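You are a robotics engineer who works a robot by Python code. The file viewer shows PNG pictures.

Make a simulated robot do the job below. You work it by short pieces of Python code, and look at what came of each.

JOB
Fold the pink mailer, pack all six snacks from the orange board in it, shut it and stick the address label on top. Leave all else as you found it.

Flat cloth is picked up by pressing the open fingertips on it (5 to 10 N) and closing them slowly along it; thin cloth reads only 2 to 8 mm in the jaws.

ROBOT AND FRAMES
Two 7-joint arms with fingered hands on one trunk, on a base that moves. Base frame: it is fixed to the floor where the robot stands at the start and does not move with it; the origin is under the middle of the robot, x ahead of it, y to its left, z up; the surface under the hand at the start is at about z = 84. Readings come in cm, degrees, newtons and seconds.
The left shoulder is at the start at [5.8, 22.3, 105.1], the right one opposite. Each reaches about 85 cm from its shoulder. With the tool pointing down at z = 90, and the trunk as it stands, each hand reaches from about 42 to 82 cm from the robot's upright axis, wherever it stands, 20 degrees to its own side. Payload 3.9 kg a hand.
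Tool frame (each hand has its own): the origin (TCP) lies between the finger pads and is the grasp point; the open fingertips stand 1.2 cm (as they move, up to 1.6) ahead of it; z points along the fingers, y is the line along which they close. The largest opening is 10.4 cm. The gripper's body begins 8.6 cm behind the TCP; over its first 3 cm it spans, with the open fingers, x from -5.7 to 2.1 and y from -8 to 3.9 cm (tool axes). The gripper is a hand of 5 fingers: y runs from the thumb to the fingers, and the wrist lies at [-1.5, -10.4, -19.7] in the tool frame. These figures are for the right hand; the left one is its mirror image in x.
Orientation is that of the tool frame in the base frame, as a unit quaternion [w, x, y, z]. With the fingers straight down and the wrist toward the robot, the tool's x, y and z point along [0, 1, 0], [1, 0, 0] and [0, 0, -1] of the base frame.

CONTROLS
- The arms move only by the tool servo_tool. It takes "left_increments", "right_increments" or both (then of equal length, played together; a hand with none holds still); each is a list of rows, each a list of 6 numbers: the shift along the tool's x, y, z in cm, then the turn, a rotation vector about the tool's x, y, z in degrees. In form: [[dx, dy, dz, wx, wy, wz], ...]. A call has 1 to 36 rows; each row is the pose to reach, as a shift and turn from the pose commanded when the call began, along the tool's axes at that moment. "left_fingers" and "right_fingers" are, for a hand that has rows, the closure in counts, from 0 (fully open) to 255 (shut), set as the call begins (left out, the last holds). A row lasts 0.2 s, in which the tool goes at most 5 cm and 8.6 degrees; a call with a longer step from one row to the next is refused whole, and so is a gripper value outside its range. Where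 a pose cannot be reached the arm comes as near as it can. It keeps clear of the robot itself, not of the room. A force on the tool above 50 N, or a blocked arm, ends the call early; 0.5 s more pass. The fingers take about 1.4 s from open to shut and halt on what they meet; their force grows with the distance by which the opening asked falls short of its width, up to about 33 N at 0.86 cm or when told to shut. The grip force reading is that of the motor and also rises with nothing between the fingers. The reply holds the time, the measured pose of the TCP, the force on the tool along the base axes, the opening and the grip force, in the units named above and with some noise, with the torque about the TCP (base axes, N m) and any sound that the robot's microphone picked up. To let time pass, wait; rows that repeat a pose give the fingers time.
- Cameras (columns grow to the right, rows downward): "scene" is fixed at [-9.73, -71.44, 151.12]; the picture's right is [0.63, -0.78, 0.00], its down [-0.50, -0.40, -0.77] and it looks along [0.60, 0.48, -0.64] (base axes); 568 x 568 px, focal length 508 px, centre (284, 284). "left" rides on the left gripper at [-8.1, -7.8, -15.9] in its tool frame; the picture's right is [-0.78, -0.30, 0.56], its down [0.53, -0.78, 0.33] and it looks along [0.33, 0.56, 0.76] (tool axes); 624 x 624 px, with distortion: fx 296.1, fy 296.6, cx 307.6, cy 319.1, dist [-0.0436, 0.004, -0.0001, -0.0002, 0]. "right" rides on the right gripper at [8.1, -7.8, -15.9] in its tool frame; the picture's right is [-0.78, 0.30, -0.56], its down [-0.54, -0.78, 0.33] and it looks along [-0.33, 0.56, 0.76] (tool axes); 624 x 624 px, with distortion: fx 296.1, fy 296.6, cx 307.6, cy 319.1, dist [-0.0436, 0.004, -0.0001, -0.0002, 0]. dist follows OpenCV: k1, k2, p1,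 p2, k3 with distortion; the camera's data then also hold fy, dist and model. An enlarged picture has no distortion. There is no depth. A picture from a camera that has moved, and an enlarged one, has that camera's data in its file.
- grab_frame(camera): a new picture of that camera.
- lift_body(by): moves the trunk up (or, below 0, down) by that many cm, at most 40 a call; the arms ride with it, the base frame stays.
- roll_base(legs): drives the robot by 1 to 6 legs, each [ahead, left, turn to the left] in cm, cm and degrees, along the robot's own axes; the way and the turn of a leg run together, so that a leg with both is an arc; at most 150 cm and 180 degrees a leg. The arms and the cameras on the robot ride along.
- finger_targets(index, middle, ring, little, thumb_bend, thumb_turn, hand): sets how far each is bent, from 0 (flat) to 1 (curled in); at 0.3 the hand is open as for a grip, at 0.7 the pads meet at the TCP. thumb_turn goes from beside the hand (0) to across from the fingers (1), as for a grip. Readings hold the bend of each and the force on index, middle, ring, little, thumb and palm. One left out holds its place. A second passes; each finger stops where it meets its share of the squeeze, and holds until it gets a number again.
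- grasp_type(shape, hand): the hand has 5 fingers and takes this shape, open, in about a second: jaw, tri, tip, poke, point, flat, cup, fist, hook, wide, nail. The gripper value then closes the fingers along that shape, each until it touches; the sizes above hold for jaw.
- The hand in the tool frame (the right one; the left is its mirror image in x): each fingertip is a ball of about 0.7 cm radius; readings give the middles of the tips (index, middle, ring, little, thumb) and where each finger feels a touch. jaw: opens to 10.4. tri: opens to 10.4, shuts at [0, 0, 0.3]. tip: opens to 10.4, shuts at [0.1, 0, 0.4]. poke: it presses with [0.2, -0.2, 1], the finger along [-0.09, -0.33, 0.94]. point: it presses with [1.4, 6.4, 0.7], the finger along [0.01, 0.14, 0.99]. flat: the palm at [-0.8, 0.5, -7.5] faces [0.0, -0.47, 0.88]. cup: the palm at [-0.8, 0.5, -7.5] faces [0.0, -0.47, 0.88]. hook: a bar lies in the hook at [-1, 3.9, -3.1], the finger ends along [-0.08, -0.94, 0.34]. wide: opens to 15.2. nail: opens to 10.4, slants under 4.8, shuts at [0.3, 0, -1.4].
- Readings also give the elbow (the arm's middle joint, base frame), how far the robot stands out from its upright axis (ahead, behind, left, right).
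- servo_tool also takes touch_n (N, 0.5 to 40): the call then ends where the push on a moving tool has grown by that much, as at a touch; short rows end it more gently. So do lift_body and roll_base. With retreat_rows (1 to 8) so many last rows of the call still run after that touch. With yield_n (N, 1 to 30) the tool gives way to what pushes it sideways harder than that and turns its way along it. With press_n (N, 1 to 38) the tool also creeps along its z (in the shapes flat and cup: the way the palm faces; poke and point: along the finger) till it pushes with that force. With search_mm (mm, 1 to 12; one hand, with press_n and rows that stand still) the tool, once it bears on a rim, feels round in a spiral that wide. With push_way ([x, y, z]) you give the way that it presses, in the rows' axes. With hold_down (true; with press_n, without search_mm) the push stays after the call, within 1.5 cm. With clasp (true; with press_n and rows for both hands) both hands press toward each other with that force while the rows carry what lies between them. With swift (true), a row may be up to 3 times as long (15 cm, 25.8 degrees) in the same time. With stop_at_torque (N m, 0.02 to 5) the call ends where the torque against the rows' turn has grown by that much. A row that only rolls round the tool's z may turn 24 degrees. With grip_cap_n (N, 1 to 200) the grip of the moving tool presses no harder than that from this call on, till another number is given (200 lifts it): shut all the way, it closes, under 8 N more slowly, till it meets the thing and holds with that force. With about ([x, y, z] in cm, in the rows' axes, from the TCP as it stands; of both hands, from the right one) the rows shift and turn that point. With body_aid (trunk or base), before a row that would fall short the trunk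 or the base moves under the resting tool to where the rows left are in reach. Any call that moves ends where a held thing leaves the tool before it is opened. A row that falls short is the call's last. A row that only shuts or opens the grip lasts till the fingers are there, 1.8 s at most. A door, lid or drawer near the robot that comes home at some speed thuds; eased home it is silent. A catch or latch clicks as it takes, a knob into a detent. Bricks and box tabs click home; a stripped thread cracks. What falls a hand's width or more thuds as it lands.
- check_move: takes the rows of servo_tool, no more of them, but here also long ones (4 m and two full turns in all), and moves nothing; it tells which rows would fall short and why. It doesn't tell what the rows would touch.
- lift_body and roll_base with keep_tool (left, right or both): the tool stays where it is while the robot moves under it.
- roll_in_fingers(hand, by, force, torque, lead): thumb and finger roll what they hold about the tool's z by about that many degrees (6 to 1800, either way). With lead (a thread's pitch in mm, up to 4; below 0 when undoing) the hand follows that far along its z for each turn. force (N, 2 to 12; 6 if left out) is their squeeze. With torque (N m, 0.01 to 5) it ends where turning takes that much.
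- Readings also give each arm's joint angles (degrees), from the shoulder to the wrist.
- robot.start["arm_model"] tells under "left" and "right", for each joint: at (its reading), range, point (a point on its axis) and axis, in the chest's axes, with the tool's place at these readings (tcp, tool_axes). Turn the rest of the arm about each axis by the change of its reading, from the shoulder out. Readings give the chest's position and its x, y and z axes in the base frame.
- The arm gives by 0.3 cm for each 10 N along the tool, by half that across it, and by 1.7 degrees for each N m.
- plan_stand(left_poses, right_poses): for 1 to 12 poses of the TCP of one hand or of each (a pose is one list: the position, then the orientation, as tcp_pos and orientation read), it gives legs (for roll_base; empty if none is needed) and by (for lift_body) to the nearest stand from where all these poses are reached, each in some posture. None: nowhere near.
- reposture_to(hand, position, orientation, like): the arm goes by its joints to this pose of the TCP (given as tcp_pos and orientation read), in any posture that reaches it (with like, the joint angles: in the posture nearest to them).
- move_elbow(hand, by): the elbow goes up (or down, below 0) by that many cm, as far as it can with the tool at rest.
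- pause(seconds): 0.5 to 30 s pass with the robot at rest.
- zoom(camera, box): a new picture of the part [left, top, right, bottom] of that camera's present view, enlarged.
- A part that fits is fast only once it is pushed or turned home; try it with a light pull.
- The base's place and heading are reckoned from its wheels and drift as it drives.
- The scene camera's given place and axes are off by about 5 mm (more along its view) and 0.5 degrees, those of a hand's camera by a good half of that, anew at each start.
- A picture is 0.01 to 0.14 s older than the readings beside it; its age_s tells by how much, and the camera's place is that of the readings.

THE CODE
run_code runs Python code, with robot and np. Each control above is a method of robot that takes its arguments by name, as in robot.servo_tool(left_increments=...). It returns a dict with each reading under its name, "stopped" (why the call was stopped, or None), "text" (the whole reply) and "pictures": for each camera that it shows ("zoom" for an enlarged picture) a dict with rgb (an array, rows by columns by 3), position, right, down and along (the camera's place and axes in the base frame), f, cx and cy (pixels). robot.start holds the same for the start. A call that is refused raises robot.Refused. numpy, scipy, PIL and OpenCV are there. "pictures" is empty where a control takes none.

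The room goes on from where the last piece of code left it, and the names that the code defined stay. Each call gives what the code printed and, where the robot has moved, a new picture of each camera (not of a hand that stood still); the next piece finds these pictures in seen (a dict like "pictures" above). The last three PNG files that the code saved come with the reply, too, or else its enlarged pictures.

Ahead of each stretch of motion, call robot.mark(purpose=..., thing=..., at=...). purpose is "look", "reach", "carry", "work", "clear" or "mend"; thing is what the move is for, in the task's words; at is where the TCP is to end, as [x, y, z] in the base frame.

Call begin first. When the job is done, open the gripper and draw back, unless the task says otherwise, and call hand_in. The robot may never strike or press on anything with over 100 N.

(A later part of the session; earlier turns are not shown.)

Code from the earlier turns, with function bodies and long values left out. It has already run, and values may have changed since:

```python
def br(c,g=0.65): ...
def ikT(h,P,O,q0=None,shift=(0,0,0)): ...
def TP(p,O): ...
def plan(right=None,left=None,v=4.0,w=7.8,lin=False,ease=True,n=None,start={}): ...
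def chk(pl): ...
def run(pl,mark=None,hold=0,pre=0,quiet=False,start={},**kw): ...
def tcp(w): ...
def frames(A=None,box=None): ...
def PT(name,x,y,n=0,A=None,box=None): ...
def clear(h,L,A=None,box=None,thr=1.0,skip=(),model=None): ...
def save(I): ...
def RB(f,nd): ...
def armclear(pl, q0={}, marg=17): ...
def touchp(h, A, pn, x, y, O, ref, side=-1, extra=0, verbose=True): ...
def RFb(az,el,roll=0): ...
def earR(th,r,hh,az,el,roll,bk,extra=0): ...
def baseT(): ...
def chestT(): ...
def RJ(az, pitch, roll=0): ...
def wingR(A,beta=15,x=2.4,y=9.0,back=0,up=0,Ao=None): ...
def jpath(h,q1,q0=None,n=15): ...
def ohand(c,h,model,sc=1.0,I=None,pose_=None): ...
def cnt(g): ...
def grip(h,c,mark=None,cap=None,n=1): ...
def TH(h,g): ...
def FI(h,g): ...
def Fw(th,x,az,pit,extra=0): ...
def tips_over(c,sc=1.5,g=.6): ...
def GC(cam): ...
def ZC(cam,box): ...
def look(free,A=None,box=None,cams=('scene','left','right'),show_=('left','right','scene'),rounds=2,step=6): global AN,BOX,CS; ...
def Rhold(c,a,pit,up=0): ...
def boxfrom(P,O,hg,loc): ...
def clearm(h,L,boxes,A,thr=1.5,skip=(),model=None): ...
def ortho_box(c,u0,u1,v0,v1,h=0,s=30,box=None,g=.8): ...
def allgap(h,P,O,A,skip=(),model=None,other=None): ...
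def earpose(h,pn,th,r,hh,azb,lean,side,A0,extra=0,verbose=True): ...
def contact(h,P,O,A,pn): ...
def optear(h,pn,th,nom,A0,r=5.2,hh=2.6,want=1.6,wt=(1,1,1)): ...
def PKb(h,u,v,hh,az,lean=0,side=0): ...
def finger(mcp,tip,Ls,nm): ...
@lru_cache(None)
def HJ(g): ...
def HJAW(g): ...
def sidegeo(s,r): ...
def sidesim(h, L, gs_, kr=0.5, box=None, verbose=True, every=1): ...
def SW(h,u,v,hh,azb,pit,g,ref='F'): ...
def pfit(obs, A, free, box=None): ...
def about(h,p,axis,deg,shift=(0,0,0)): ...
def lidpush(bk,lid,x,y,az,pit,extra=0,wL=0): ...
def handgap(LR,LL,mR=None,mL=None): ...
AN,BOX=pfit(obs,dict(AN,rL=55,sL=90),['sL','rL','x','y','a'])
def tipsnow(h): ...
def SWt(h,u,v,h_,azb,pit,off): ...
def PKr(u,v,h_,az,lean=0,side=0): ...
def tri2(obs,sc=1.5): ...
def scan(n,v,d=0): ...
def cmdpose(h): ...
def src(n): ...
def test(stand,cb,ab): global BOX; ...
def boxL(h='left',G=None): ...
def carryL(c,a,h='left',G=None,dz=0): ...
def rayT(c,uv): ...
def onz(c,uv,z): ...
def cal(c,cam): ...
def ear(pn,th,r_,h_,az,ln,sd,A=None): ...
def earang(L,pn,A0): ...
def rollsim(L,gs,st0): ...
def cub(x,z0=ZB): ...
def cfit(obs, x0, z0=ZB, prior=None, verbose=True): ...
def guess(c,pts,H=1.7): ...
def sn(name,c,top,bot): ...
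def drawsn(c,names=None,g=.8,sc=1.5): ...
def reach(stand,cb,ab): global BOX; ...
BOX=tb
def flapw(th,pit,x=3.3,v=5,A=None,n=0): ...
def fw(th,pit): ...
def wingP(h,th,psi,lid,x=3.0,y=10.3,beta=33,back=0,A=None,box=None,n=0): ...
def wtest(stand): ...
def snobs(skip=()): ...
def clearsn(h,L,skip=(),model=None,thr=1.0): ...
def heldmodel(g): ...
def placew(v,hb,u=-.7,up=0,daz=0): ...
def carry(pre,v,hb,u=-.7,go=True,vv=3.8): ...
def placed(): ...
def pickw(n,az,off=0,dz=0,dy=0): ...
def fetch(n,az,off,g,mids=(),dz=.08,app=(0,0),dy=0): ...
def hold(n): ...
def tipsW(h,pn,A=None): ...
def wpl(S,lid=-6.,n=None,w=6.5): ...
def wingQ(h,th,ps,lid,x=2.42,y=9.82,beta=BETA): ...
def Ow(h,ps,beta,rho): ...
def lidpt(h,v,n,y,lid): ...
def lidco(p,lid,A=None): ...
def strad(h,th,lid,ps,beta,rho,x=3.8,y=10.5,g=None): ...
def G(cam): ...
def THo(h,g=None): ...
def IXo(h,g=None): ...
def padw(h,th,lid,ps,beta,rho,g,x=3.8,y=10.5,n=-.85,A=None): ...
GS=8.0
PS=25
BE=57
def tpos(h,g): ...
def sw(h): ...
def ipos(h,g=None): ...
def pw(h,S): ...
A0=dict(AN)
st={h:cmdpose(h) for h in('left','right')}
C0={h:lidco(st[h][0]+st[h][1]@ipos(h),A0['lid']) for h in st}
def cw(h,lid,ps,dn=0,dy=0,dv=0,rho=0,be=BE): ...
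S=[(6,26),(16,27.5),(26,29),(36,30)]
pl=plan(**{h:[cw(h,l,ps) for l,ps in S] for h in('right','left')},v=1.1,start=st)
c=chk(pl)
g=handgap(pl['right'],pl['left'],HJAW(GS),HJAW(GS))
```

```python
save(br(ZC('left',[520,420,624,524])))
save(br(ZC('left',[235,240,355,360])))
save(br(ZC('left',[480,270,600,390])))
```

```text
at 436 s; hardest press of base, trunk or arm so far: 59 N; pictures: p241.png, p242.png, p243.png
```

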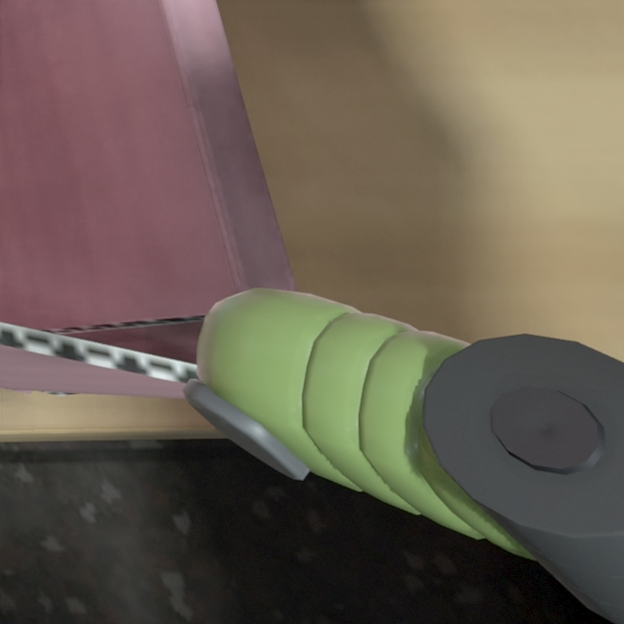

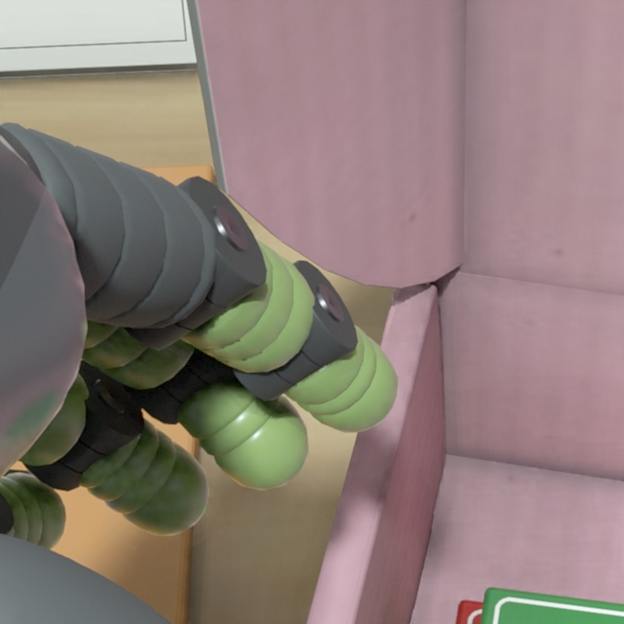

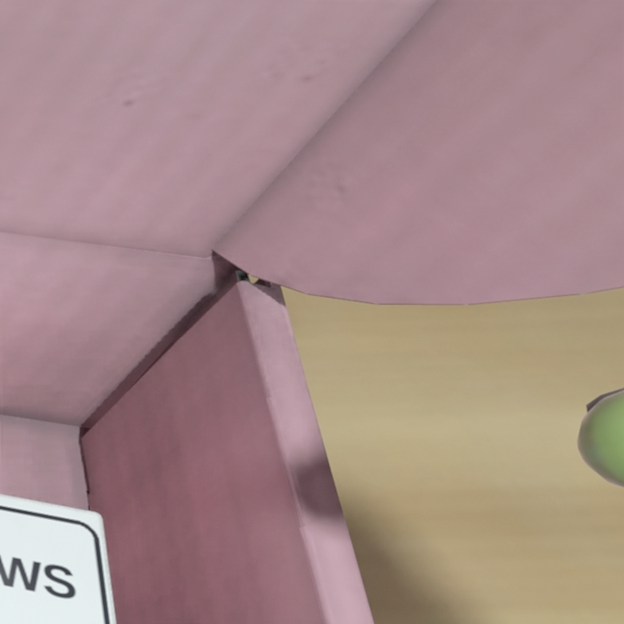

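```python
look(['x','y','a','lid','flap','wL','wR','F'],A=dict(AN),show_=(),step=3,rounds=2)
A0=dict(AN)
def THo(h,g): return np.array([0.05 if h=='right' else -.05,-(g/2+.8),.3])
def IXo(h,g): return np.array([.6 if h=='right' else -.6,g/2+.68,.42])
def strad(h,th,lid,ps,beta,rho,x,y,g,n=-.75):
    pn='wR' if h=='right' else 'wL';sg=1 if h=='right' else -1
    return (PT(pn,x,sg*y,n,dict(A0,lid=lid,**{pn:th})),Ow(h,ps,beta,rho),THo(h,g))
def nailm(h,O,nrm):
    t=O.T@nrm;ax=np.array([0,.15,.99]);do=np.array([0,-.99,.15]);return .4*abs(t[0])+.59*(t@do)+.71*(t@ax)
for ps,beta,g,rho0,rho1 in[(-33,70,4.4,0,40),(-33,75,4.4,-3,40),(-40,70,5.2,-3,42),(-28,72,4.0,0,42)]:
    print('---',ps,beta,g,rho0,rho1);q={h:None for h in('left','right')}
    for th,lid,rho,x in[(52,-3,rho0,4.2),(94,-3,rho0,3.6),(94,30,(rho0+rho1)/2,3.6),(94,63,rho1,3.6)]:
        W={h:tcp(strad(h,th,lid,ps,beta,rho,x,10.8,g)) for h in('left','right')};A=dict(A0,wL=th,wR=th,lid=lid,flap=48);s=''
        for h in W:
            P,O=W[h];q[h],e,el,wr=ikT(h,P,O,q[h]);s+=f' {h[0]} q{q[h].round(0)} e{e:.1f} elz{el[2]:.0f}'
        m=[x for x in HJAW(g) if x[0] not in('ttip','itip')];gg=allgap(h,P,O,A,model=m,skip=('wR',));g2=allgap(h,P,O,A,model=m,skip=('lid',));g3=allgap(h,P,O,A,model=m,skip=('lid','wR'))
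        print(th,lid,s,'\n     %.1f %s %.1f %s %.1f %s'%(gg+g2+g3),'idx',lidco(P+O@IXo(h,g),lid).round(1),'nail %.2f'%nailm(h,O,frames(A)['wR'][3]),end=' ');handgap([W['right']],[W['left']],m,m)
```

```text
{'lid': np.float64(-2.8), 'flap': np.float64(47.1), 'wL': np.float64(53.1), 'wR': np.float64(51.3), 'F': np.float64(89.2)} [ 44.87 -15.25  84.15] -13.4
--- -33 70 4.4 0 40
52 -3  l q[ 84.  26. -92.  73.  96. -44.  16.] e0.0 elz123 r q[ 63.  42. -53.  71.  91. -66.  -9.] e0.0 elz116 
     1.9 idip/lid 0.1 td/wR 2.0 idip/flap idx [-9.6 -1.8 11.3] nail 0.65 hand-hand gap (17.2, 'idip', 'idip', 0)
94 -3  l q[ 85.  23. -93.  74.  94. -43.  21.] e0.0 elz123 r q[ 62.  42. -54.  76.  88. -65.  -4.] e0.0 elz115 
     1.0 mtip/lid 0.4 td/wR 1.3 idip/flap idx [-6.9 -1.  11.3] nail 0.23 hand-hand gap (11.8, 'idip', 'idip', 0)
94 30  l q[ 80.  34. -97. 103.  39. -35.  61.] e0.0 elz121 r q[ 45.  57. -52. 104.  74. -40.   4.] e0.0 elz114 
     0.9 mtip/lid 0.3 td/wR 1.6 tmeta/flap idx [-6.9 -0.9 10.2] nail 0.22 hand-hand gap (11.8, 'idip', 'idip', 0)
94 63  l q[ 55.  36. -88. 111. -10. -40.  73.] e0.0 elz110 r q[ 19.  59. -43. 112.  39. -15.  14.] e0.0 elz110 
     0.5 mtip/lid 0.3 td/wR 1.6 tp/flap idx [-6.9 -0.7  9.2] nail 0.22 hand-hand gap (11.8, 'idip', 'idip', 0)
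--- -33 75 4.4 -3 40
52 -3  l q[ 84.  24. -91.  72.  92. -48.  18.] e0.0 elz123 r q[ 64.  41. -54.  72.  86. -68.  -6.] e0.0 elz116 
     1.9 idip/lid 0.0 td/wR 2.2 idip/flap idx [-9.6 -1.8 11. ] nail 0.62 hand-hand gap (17.0, 'idip', 'idip', 0)
94 -3  l q[ 85.  21. -92.  73.  90. -48.  23.] e0.0 elz123 r q[ 64.  41. -55.  76.  84. -67.  -1.] e0.0 elz116 
     1.0 mtip/lid 0.3 td/wR 1.1 tmeta/flap idx [-6.9 -1.  11. ] nail 0.19 hand-hand gap (11.6, 'idip', 'idip', 0)
94 30  l q[ 80.  32. -97. 104.  37. -41.  62.] e0.0 elz121 r q[ 46.  57. -53. 107.  65. -42.  10.] e0.0 elz114 
     0.9 mtip/lid 0.3 td/wR 1.2 tmeta/flap idx [-6.9 -0.9 10.1] nail 0.18 hand-hand gap (11.6, 'idip', 'idip', 0)
94 63  l q[ 58.  35. -93. 112. -14. -48.  75.] e0.0 elz111 r q[ 16.  58. -41. 115.  21. -19.  26.] e0.0 elz109 
     0.5 mtip/lid 0.2 td/wR 1.2 tmcp/flap idx [-6.9 -0.7  9.2] nail 0.17 hand-hand gap (11.6, 'idip', 'idip', 0)
--- -40 70 5.2 -3 42
52 -3  l q[ 83.  22. -88.  64. 106. -51.   1.] e0.0 elz122 r q[ 66.  38. -53.  62.  95. -73. -18.] e0.0 elz116 
     2.0 idip/lid 0.2 td/wR 2.3 idip/flap idx [-8.5 -1.9 11. ] nail 0.62 hand-hand gap (14.9, 'idip', 'idip', 0)
94 -3  l q[ 83.  20. -89.  65. 104. -49.   5.] e0.0 elz122 r q[ 65.  37. -54.  67.  93. -71. -13.] e0.0 elz116 
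     1.2 idip/lid 0.3 td/wR 1.3 tmeta/flap idx [-5.8 -1.1 11. ] nail 0.13 hand-hand gap (9.6, 'idip', 'idip', 0)
94 30  l q[ 83.  32. -99.  99.  51. -31.  47.] e0.0 elz122 r q[ 47.  55. -52. 101.  81. -45.  -8.] e0.0 elz113 
     1.2 mtip/lid 0.3 td/wR 1.5 tmeta/flap idx [-5.8 -1.1 10.2] nail 0.13 hand-hand gap (9.6, 'idip', 'idip', 0)
94 63  l q[ 56.  36. -87. 110.  -5. -37.  62.] e0.0 elz111 r q[ 24.  60. -46. 112.  51. -15.  -2.] e0.0 elz111 
     0.8 mtip/lid 0.3 td/wR 1.5 tp/flap idx [-5.8 -0.9  9.3] nail 0.12 hand-hand gap (9.6, 'idip', 'idip', 0)
--- -28 72 4.0 0 42
52 -3  l q[ 85.  27. -92.  77.  87. -44.  28.] e0.0 elz123 r q[ 62.  44. -53.  77.  85. -64.  -1.] e0.0 elz116 
     1.8 idip/lid -0.0 td/wR 2.0 idip/flap idx [-10.2  -1.7  11.2] nail 0.66 hand-hand gap (18.5, 'idip', 'idip', 0)
94 -3  l q[ 85.  24. -93.  78.  84. -43.  33.] e0.0 elz124 r q[ 61.  43. -54.  81.  83. -63.   5.] e0.0 elz115 
     0.9 mtip/lid 0.3 td/wR 1.3 idip/flap idx [-7.5 -0.9 11.2] nail 0.28 hand-hand gap (13.1, 'idip', 'idip', 0)
94 30  l q[ 77.  34. -95. 106.  29. -42.  70.] e0.0 elz120 r q[ 44.  59. -52. 108.  62. -37.  16.] e0.0 elz114 
     0.7 mtip/lid 0.3 td/wR 1.5 tmeta/flap idx [-7.5 -0.9 10.3] nail 0.27 hand-hand gap (13.1, 'idip', 'idip', 0)
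94 63  l q[ 54.  36. -91. 112. -20. -47.  82.] e0.0 elz110 r q[ 11.  56. -36. 114.  18. -15.  31.] e0.0 elz108 
     0.4 mtip/lid 0.3 td/wR 1.5 tmcp/flap idx [-7.5 -0.7  9.4] nail 0.27 hand-hand gap (13.1, 'idip', 'idip', 0)
at 436 s; hardest press of base, trunk or arm so far: 59 N; pictures: none, as the robot has not moved
```

```python
GS=5.0;PS=-38;BE=70
st={h:cmdpose(h) for h in('left','right')};L0=A0['lid']
for h in st: print(lidco(st[h][0]+st[h][1]@IXo(h,GS),L0).round(1),lidco(st[h][0]+st[h][1]@THo(h,GS),L0).round(1))
def sw(h):
    W=[TP(*tcp((lidpt(h,v,n,y,L0),Ow(h,ps,be,-1),IXo(h,GS)))) for v,n,y,ps,be in[(14.6,6.6,9.6,16,60),(15.4,1.6,11.9,-5,64),(12.6,-2.0,11.9,-27,68)]]
    return W+[TP(*tcp(strad(h,40,L0,PS+2,BE,-2,4.4,10.7,GS)))]
pl=plan(right=sw('right'),left=sw('left'),v=2.6,w=7.5,start=st)
st2={h:pl[h][-1] for h in pl}
p2=plan(**{h:[strad(h,th,l,PS,BE,-2,x,10.7,GS) for th,l,x in[(50,L0,4.3),(62,L0-.4,4.15),(74,L0-1,3.95)]] for h in pl},v=.7,start=st2,ease=False,n=4)
for h in pl:
    clear(h,pl[h],A0,BOX,1.0,model=HJAW(GS));clear(h,pl[h][:4],A0,BOX,1.0,model=HJAW(7))
pa={h:pl[h]+p2[h] for h in pl};c=chk(pa)
handgap(pa['right'],pa['left'],HJAW(GS),HJAW(GS));armclear(pa)
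print([lidco(P+O@THo('left',GS),L0).round(1).tolist() for P,O in pa['left']])
print([lidco(P+O@IXo('left',GS),L0).round(1).tolist() for P,O in pa['left']])
```

```text
[ 9.5 10.1  6.5] [ 6.8 15.9  5.8]
[-9.6 10.   6.6] [-6.9 15.9  5.9]
right clear<1: {'ttip/wR': (0.8, 11), 'td/wR': (0.9, 11)}
right clear<1: {}
left clear<1: {'ttip/wL': (0.9, 11)}
left clear<1: {'itip/wL': (1.0, 3)}
16 rows: every row is in reach
hand-hand gap (9.9, 'cam', 'cam', 0)
right arm gap (10.2, 'cabinet', 0, np.float64(0.0)) elbow z [109, 111, 113, 114, 115, 115, 114, 114, 114, 114, 114, 115, 114, 114, 114, 114] q [ 62.  38. -48.  68.  89. -73. -12.] err 0.0
left arm gap (12.1, 'sign2', 11, np.float64(1.0)) elbow z [112, 113, 115, 117, 118, 119, 120, 121, 121, 120, 120, 120, 120, 120, 120, 120] q [ 79.  22. -82.  68.  95. -52.   9.] err 0.0
[[8.2, 15.6, 6.4], [10.4, 14.9, 7.4], [12.5, 13.8, 8.5], [14.0, 12.1, 9.6], [15.1, 10.4, 10.5], [16.1, 8.8, 11.2], [16.8, 7.3, 11.4], [16.9, 5.7, 11.5], [16.5, 4.3, 11.5], [15.7, 3.3, 11.4], [14.6, 2.6, 11.0], [13.9, 2.3, 10.7], [13.5, 2.7, 10.7], [13.0, 3.1, 10.7], [12.5, 3.3, 10.7], [11.9, 3.4, 10.8]]
[[10.7, 9.7, 7.1], [12.6, 8.8, 8.0], [14.1, 7.5, 9.0], [14.9, 5.7, 10.1], [15.2, 3.9, 11.1], [15.4, 2.3, 11.7], [15.3, 1.0, 11.9], [14.7, -0.4, 12.0], [13.6, -1.5, 12.0], [12.1, -2.1, 11.8], [10.5, -2.5, 11.3], [9.6, -2.7, 11.0], [9.1, -2.1, 11.0], [8.6, -1.7, 11.0], [8.0, -1.5, 11.0], [7.4, -1.4, 11.1]]
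at 436 s; hardest press of base, trunk or arm so far: 59 N; pictures: scene
```

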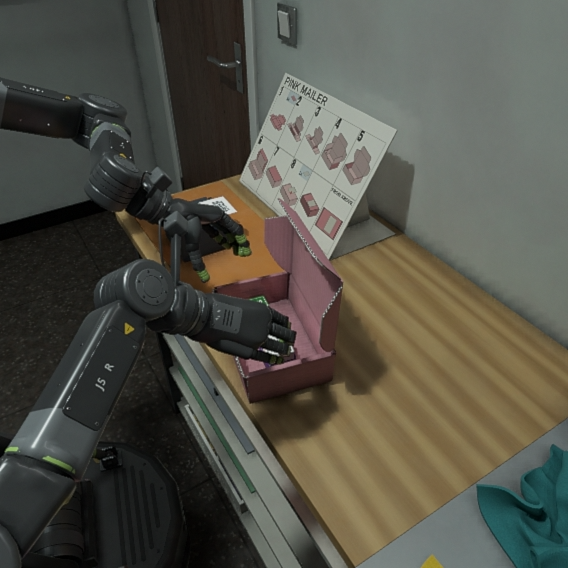

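```python
r=run(pa,('mend','pink mailer'),start=st,left_fingers=cnt(GS),right_fingers=cnt(GS))
look(['x','y','a','lid','wL','wR'],A=dict(A0,wL=70,wR=70),show_=('left','right'),step=4,rounds=2)
print(tipsW('left','wL'));print(tipsW('right','wR'));print(r['left_fingertips'],r['right_fingertips'])
```

```text
t 439.5 stopped: None []
right tcpT [ 49.92 -26.78 101.73] indexT [ 52.6  -24.87 101.52] F_T [ 0.42 -0.91 -0.3 ] ff [0.0, 0.1, 0.0, 0.0, 1.2, 0.0] gap 5.1 
   q [61.5, 38.0, -47.6, 69.4, 88.1, -73.0, -11.6] elbowT [ 14.36 -39.94 114.5 ]
left tcpT [ 54.57  -7.29 101.74] indexT [ 55.94 -10.18 101.5 ] F_T [0.53 0.92 0.7 ] ff [0.0, 0.0, 0.0, 0.0, 1.1, 0.0] gap 5.04 
   q [78.5, 22.4, -81.1, 68.7, 94.4, -52.2, 9.1] elbowT [ 37.26  30.86 120.2 ]
  | left_touch: [-, -, -, -, [-0.47, -3.18, 0.5]]
  | right_touch: [-, -, -, -, [0.45, -3.22, 0.49]]
  | left joints allow a turn about the tool's z of: [50.0, -110.0]
  | right joints allow a turn about the tool's z of: [140.0, -50.0]
  | hardest press of base, trunk or arm so far: 59 N
  | stops so far: 2
{'lid': np.float64(-4.0), 'wL': np.float64(71.9), 'wR': np.float64(71.7)} [ 44.61 -15.33  84.15] -13.6
[[-2.03, -11.15, 1.84], [-2.71, -10.56, 0.34], [-3.32, -10.54, -1.23], [-4.09, -11.33, -2.89], [3.84, -10.72, -1.04]]
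[[-2.32, 11.2, 2.03], [-2.85, 10.63, 0.55], [-3.57, 10.49, -0.97], [-4.2, 11.14, -2.7], [3.71, 10.67, -0.8]]
[[-0.63, 3.12, 0.42], [1.12, 3.22, 0.48], [2.73, 3.27, -0.01], [4.22, 3.48, -1.31], [0.1, -3.39, 0.26]] [[0.56, 3.23, 0.34], [-1.11, 3.21, 0.41], [-2.75, 3.37, 0.05], [-4.32, 3.42, -1.12], [-0.12, -3.42, 0.31]]
at 440 s; hardest press of base, trunk or arm so far: 59 N; pictures: scene, right, left, p244.png, p245.png
```

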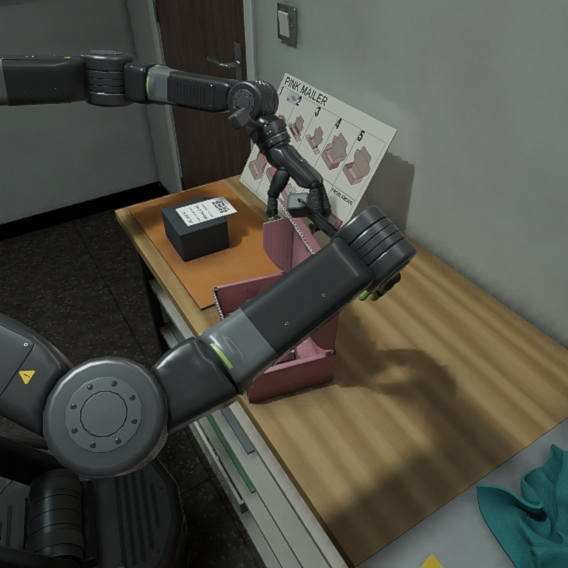

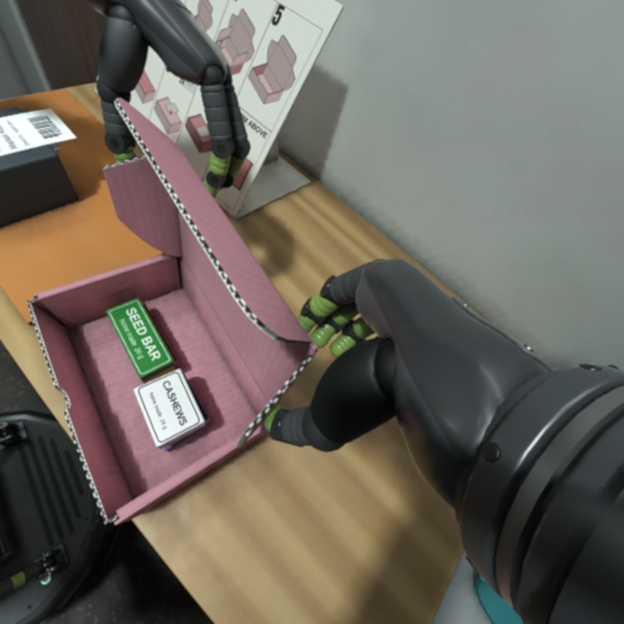

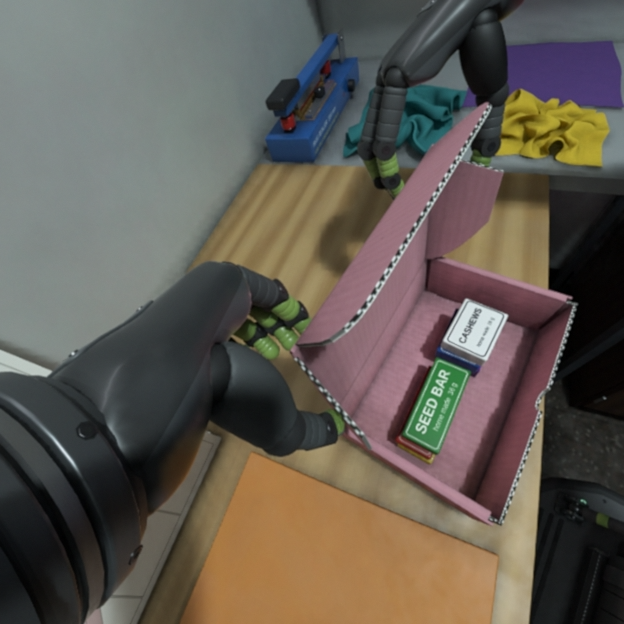

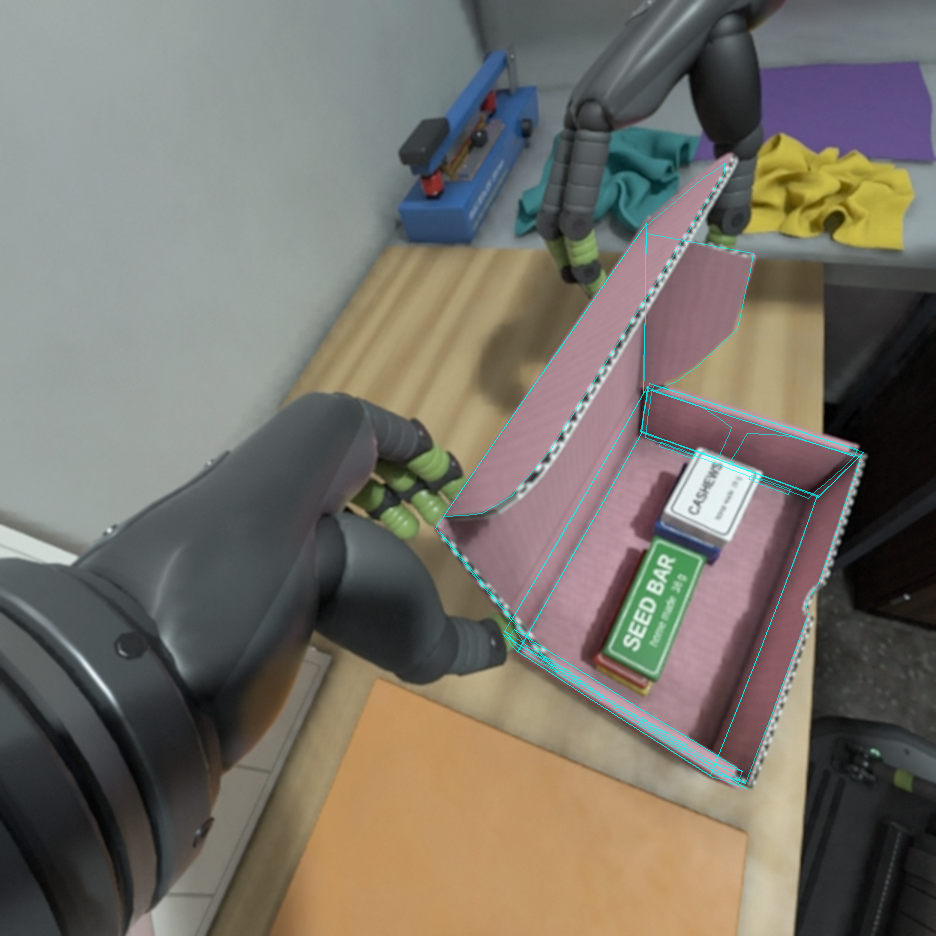

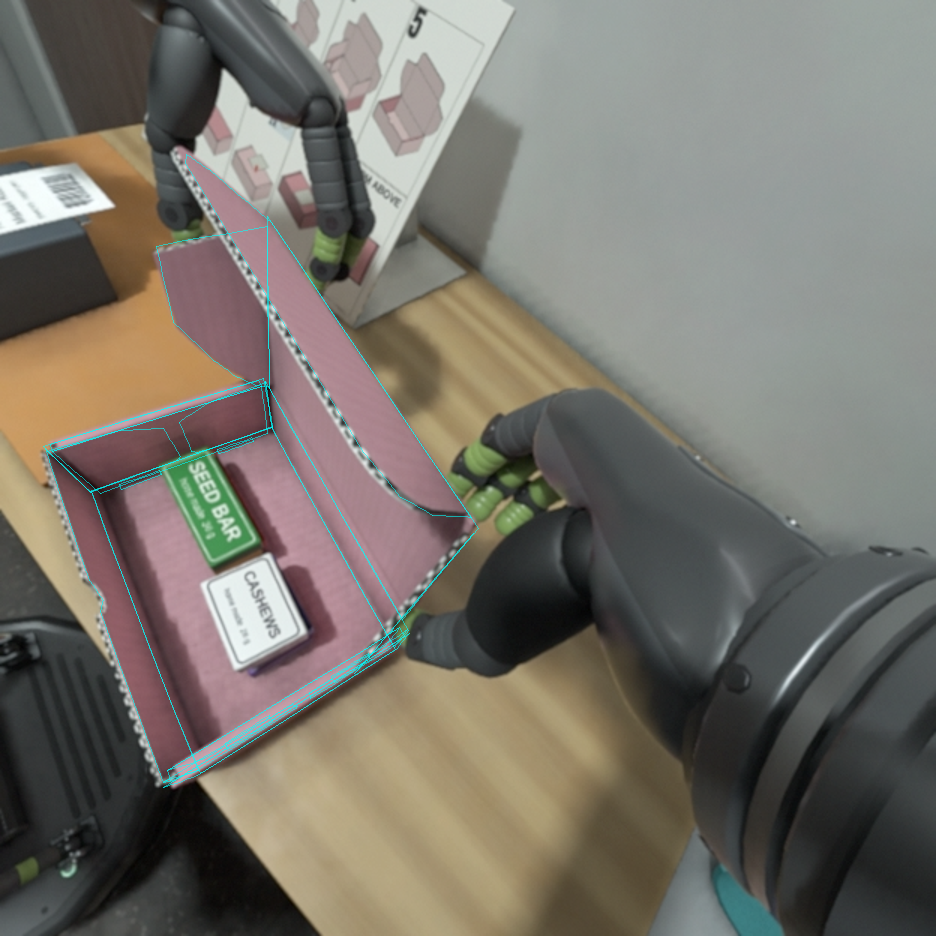

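```python
A0=dict(AN);L0=A0['lid']
def THo(h,g=None): return np.array([-.05 if h=='right' else .05,-3.38,.29])
def IXo(h,g=None): return np.array([.58 if h=='right' else -.6,3.19,.4])
st={h:cmdpose(h) for h in('left','right')}
pl=plan(**{h:[strad(h,th,l,PS,BE,-2,x,10.7,GS,n) for th,l,x,n in[(84,L0,3.66,-.8),(94.5,L0,3.55,-.74)]] for h in st},v=.55,start=st);c=chk(pl)
for h in pl: print(lidco(pl[h][-1][0]+pl[h][-1][1]@IXo(h),L0).round(2))
r=run(pl,('work','pink mailer'),start=st)
look(['x','y','a','lid','wL','wR'],A=dict(A0,wL=93,wR=93),show_=('left','right'),step=4,rounds=2)
print(tipsW('left','wL'));print(tipsW('right','wR'))
```

```text
5 rows: every row is in reach
[-5.97 -1.17 11.14]
[ 5.95 -1.16 11.14]
t 441.0 stopped: None []
right tcpT [ 50.02 -25.45 101.65] indexT [ 52.68 -23.51 101.44] F_T [ 0.47 -2.59 -1.  ] ff [0.0, 0.1, 0.0, 0.0, 2.2, 0.0] gap 5.07 
   q [61.4, 37.0, -48.0, 70.3, 87.5, -72.8, -10.3] elbowT [ 14.58 -39.81 114.37]
left tcpT [ 53.92  -8.75 101.6 ] indexT [ 55.25 -11.66 101.35] F_T [ 0.95  2.76 -0.2 ] ff [0.0, 0.0, 0.0, 0.0, 2.1, 0.0] gap 5.01 
   q [78.6, 20.3, -81.2, 67.8, 93.7, -52.2, 10.0] elbowT [ 37.49  29.48 120.18]
  | left_touch: [-, -, -, -, [-0.37, -2.96, 0.41]]
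  | right_touch: [-, -, -, -, [0.44, -2.83, 0.36]]
  | left joints allow a turn about the tool's z of: [50.0, -110.0]
  | right joints allow a turn about the tool's z of: [140.0, -50.0]
  | hardest press of base, trunk or arm so far: 59 N
  | stops so far: 2
{'lid': np.float64(-4.7), 'wL': np.float64(103.5), 'wR': np.float64(93.5)} [ 44.59 -15.39  84.15] -13.6
[[-0.01, -10.98, 4.03], [-1.39, -10.41, 3.12], [-2.75, -10.4, 2.13], [-4.27, -11.21, 1.14], [3.53, -10.5, -1.47]]
[[-0.97, 11.11, 4.12], [-2.04, 10.55, 2.96], [-3.28, 10.43, 1.83], [-4.52, 11.1, 0.46], [3.56, 10.57, -0.74]]
at 441 s; hardest press of base, trunk or arm so far: 59 N; pictures: scene, right, left, p246.png, p247.png
```

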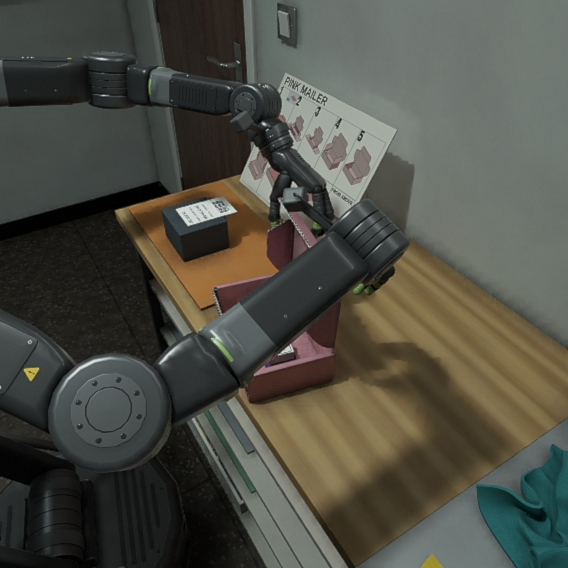

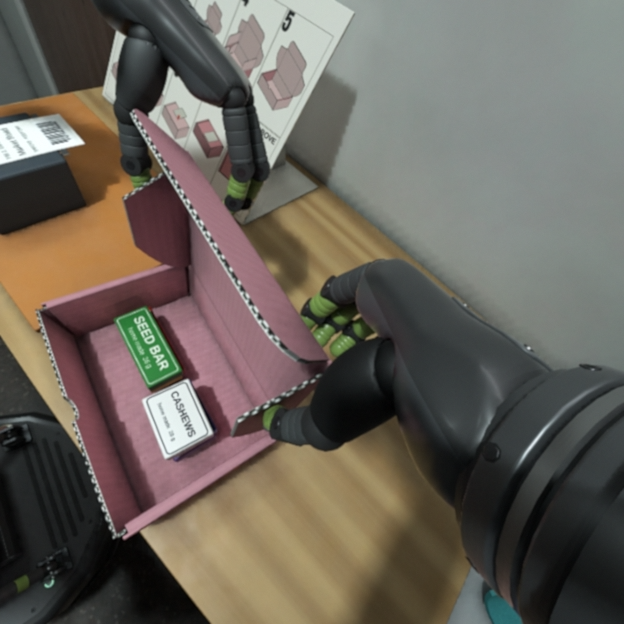

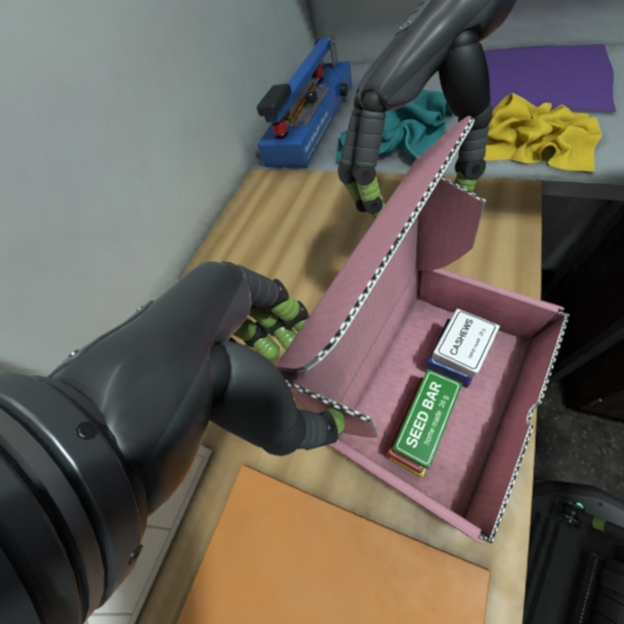

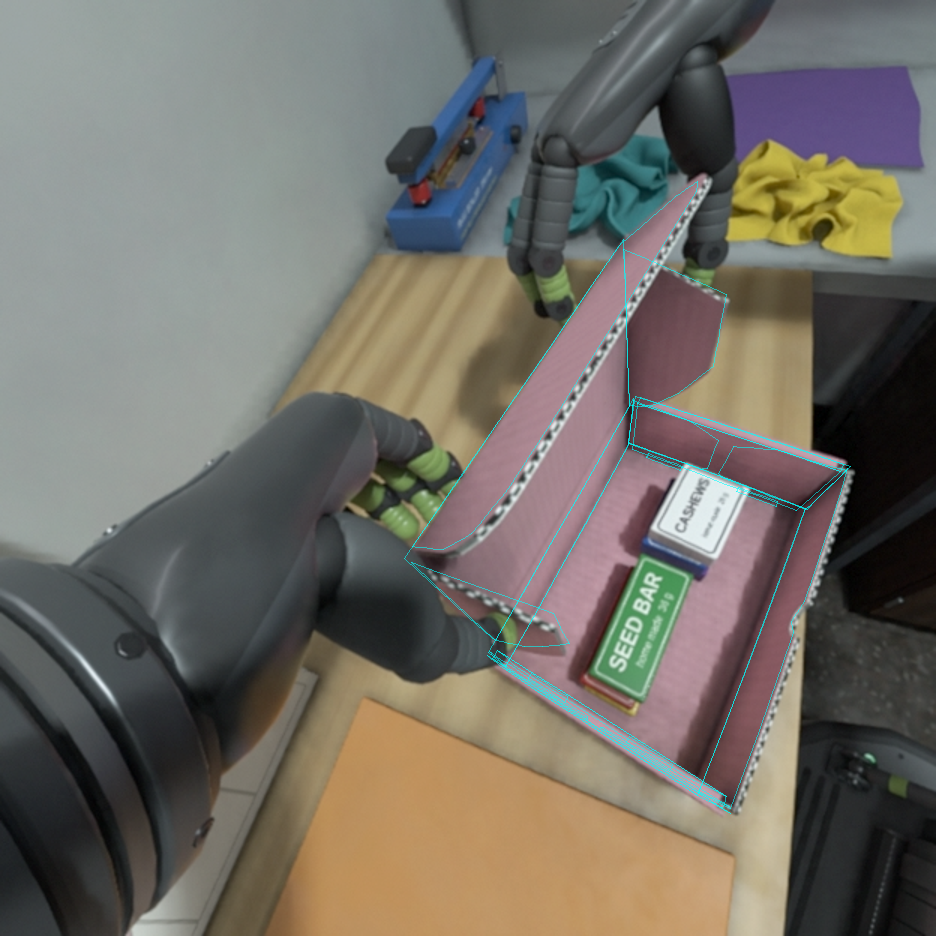

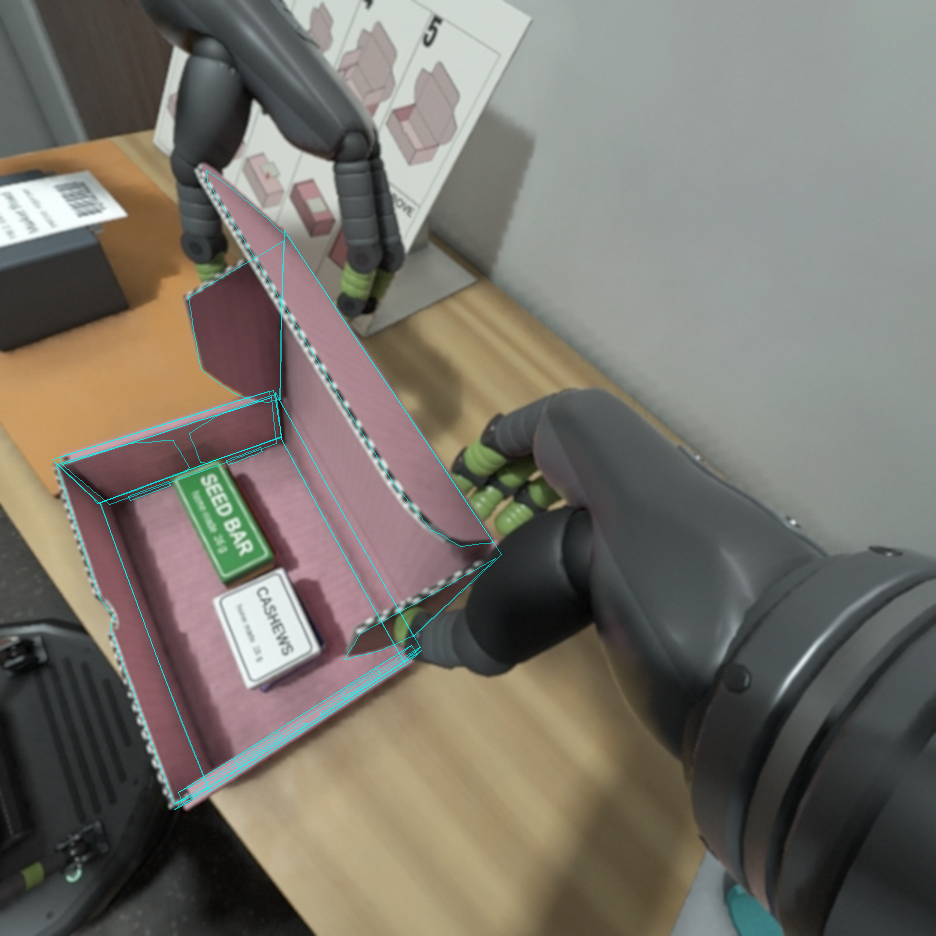

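```python
A0=dict(AN,wL=96,wR=93.5);L0=A0['lid']
st={h:cmdpose(h) for h in('left','right')}
C0={h:lidco(st[h][0]+st[h][1]@THo(h),L0) for h in st};print(C0)
def cw(h,lid,rho=None,dn=0,dy=0,dv=0):
    v,n,y=C0[h];rho=-2+40*(lid-L0)/(63-L0) if rho is None else rho
    return (PT('lid',y+dy,v-np.sign(v)*dv,n+dn,dict(A0,lid=lid)),Ow(h,PS,BE,rho),THo(h))
pl=plan(**{h:[cw(h,l,dn=d) for l,d in[(6,.05),(18,.15),(30,.2),(42,.2)]] for h in('right','left')},v=1.2,start=st);c=chk(pl)
g=handgap(pl['right'],pl['left'],HJAW(GS),HJAW(GS));armclear(pl)
for h in pl: print(lidco(pl[h][-1][0]+pl[h][-1][1]@IXo(h),42).round(2))
if 'every row' in c['text'] and g>3:
    r=run(pl,('work','pink mailer'),start=st)
    look(['x','y','a','lid'],A=dict(A0,lid=42),show_=('left','right','scene'),step=4,rounds=2)
    print(tipsW('left','wL'));print(tipsW('right','wR'))
```

```text
{'left': array([10.61,  3.66, 10.67]), 'right': array([-10.47,   3.7 ,  10.64])}
10 rows: every row is in reach
hand-hand gap (9.9, 'idip', 'idip', 0)
right arm gap (12.3, 'cabinet', 9, np.float64(0.0)) elbow z [113, 113, 112, 112, 112, 111, 111, 111, 111, 111] q [ 34.  57. -43. 108.  71. -38.  -5.] err 0.0
left arm gap (14.7, 'sign2', 0, np.float64(1.0)) elbow z [120, 120, 120, 119, 119, 118, 117, 116, 115, 114] q [ 67.  34. -86. 106.  31. -39.  50.] err 0.0
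[-5.93 -0.77  9.55]
[ 6.05 -0.79  9.58]
t 443.8 stopped: None []
right tcpT [ 42.47 -23.58  97.67] indexT [ 45.   -21.63  98.49] F_T [-1.03 -1.62  1.  ] ff [0.9, 0.0, 0.0, 0.0, 1.9, 0.0] gap 5.07 
   q [34.0, 56.1, -42.5, 107.9, 70.5, -38.6, -4.8] elbowT [  0.94 -44.6  110.75]
left tcpT [46.4  -6.89 97.72] indexT [47.7  -9.89 98.61] F_T [0.93 1.59 1.3 ] ff [1.1, 0.0, 0.0, 0.1, 1.4, 0.1] gap 5.1 
   q [66.9, 34.5, -85.7, 106.3, 31.9, -39.0, 50.2] elbowT [ 34.15  38.27 114.88]
  | left_touch: [[-0.83, 2.87, 0.65], -, -, -, [-0.49, -2.93, 0.42]]
  | right_touch: [[0.93, 2.8, 0.57], -, -, -, [0.41, -2.91, 0.52]]
  | left joints allow a turn about the tool's z of: [20.0, -100.0]
  | right joints allow a turn about the tool's z of: [160.0, -180.0]
  | hardest press of base, trunk or arm so far: 59 N
  | stops so far: 2
{'lid': np.float64(40.3)} [ 44.56 -15.26  84.15] -13.5
[[-0.27, -9.74, 4.14], [-1.14, -8.76, 2.88], [-2.29, -8.43, 1.7], [-3.85, -8.83, 0.52], [4.06, -10.76, -0.89]]
[[-0.48, 9.57, 4.0], [-1.32, 8.73, 2.81], [-2.45, 8.26, 1.66], [-3.82, 8.53, 0.28], [4.05, 10.51, -0.81]]
at 444 s; hardest press of base, trunk or arm so far: 59 N; pictures: scene, right, left, p248.png, p249.png, p250.png
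```

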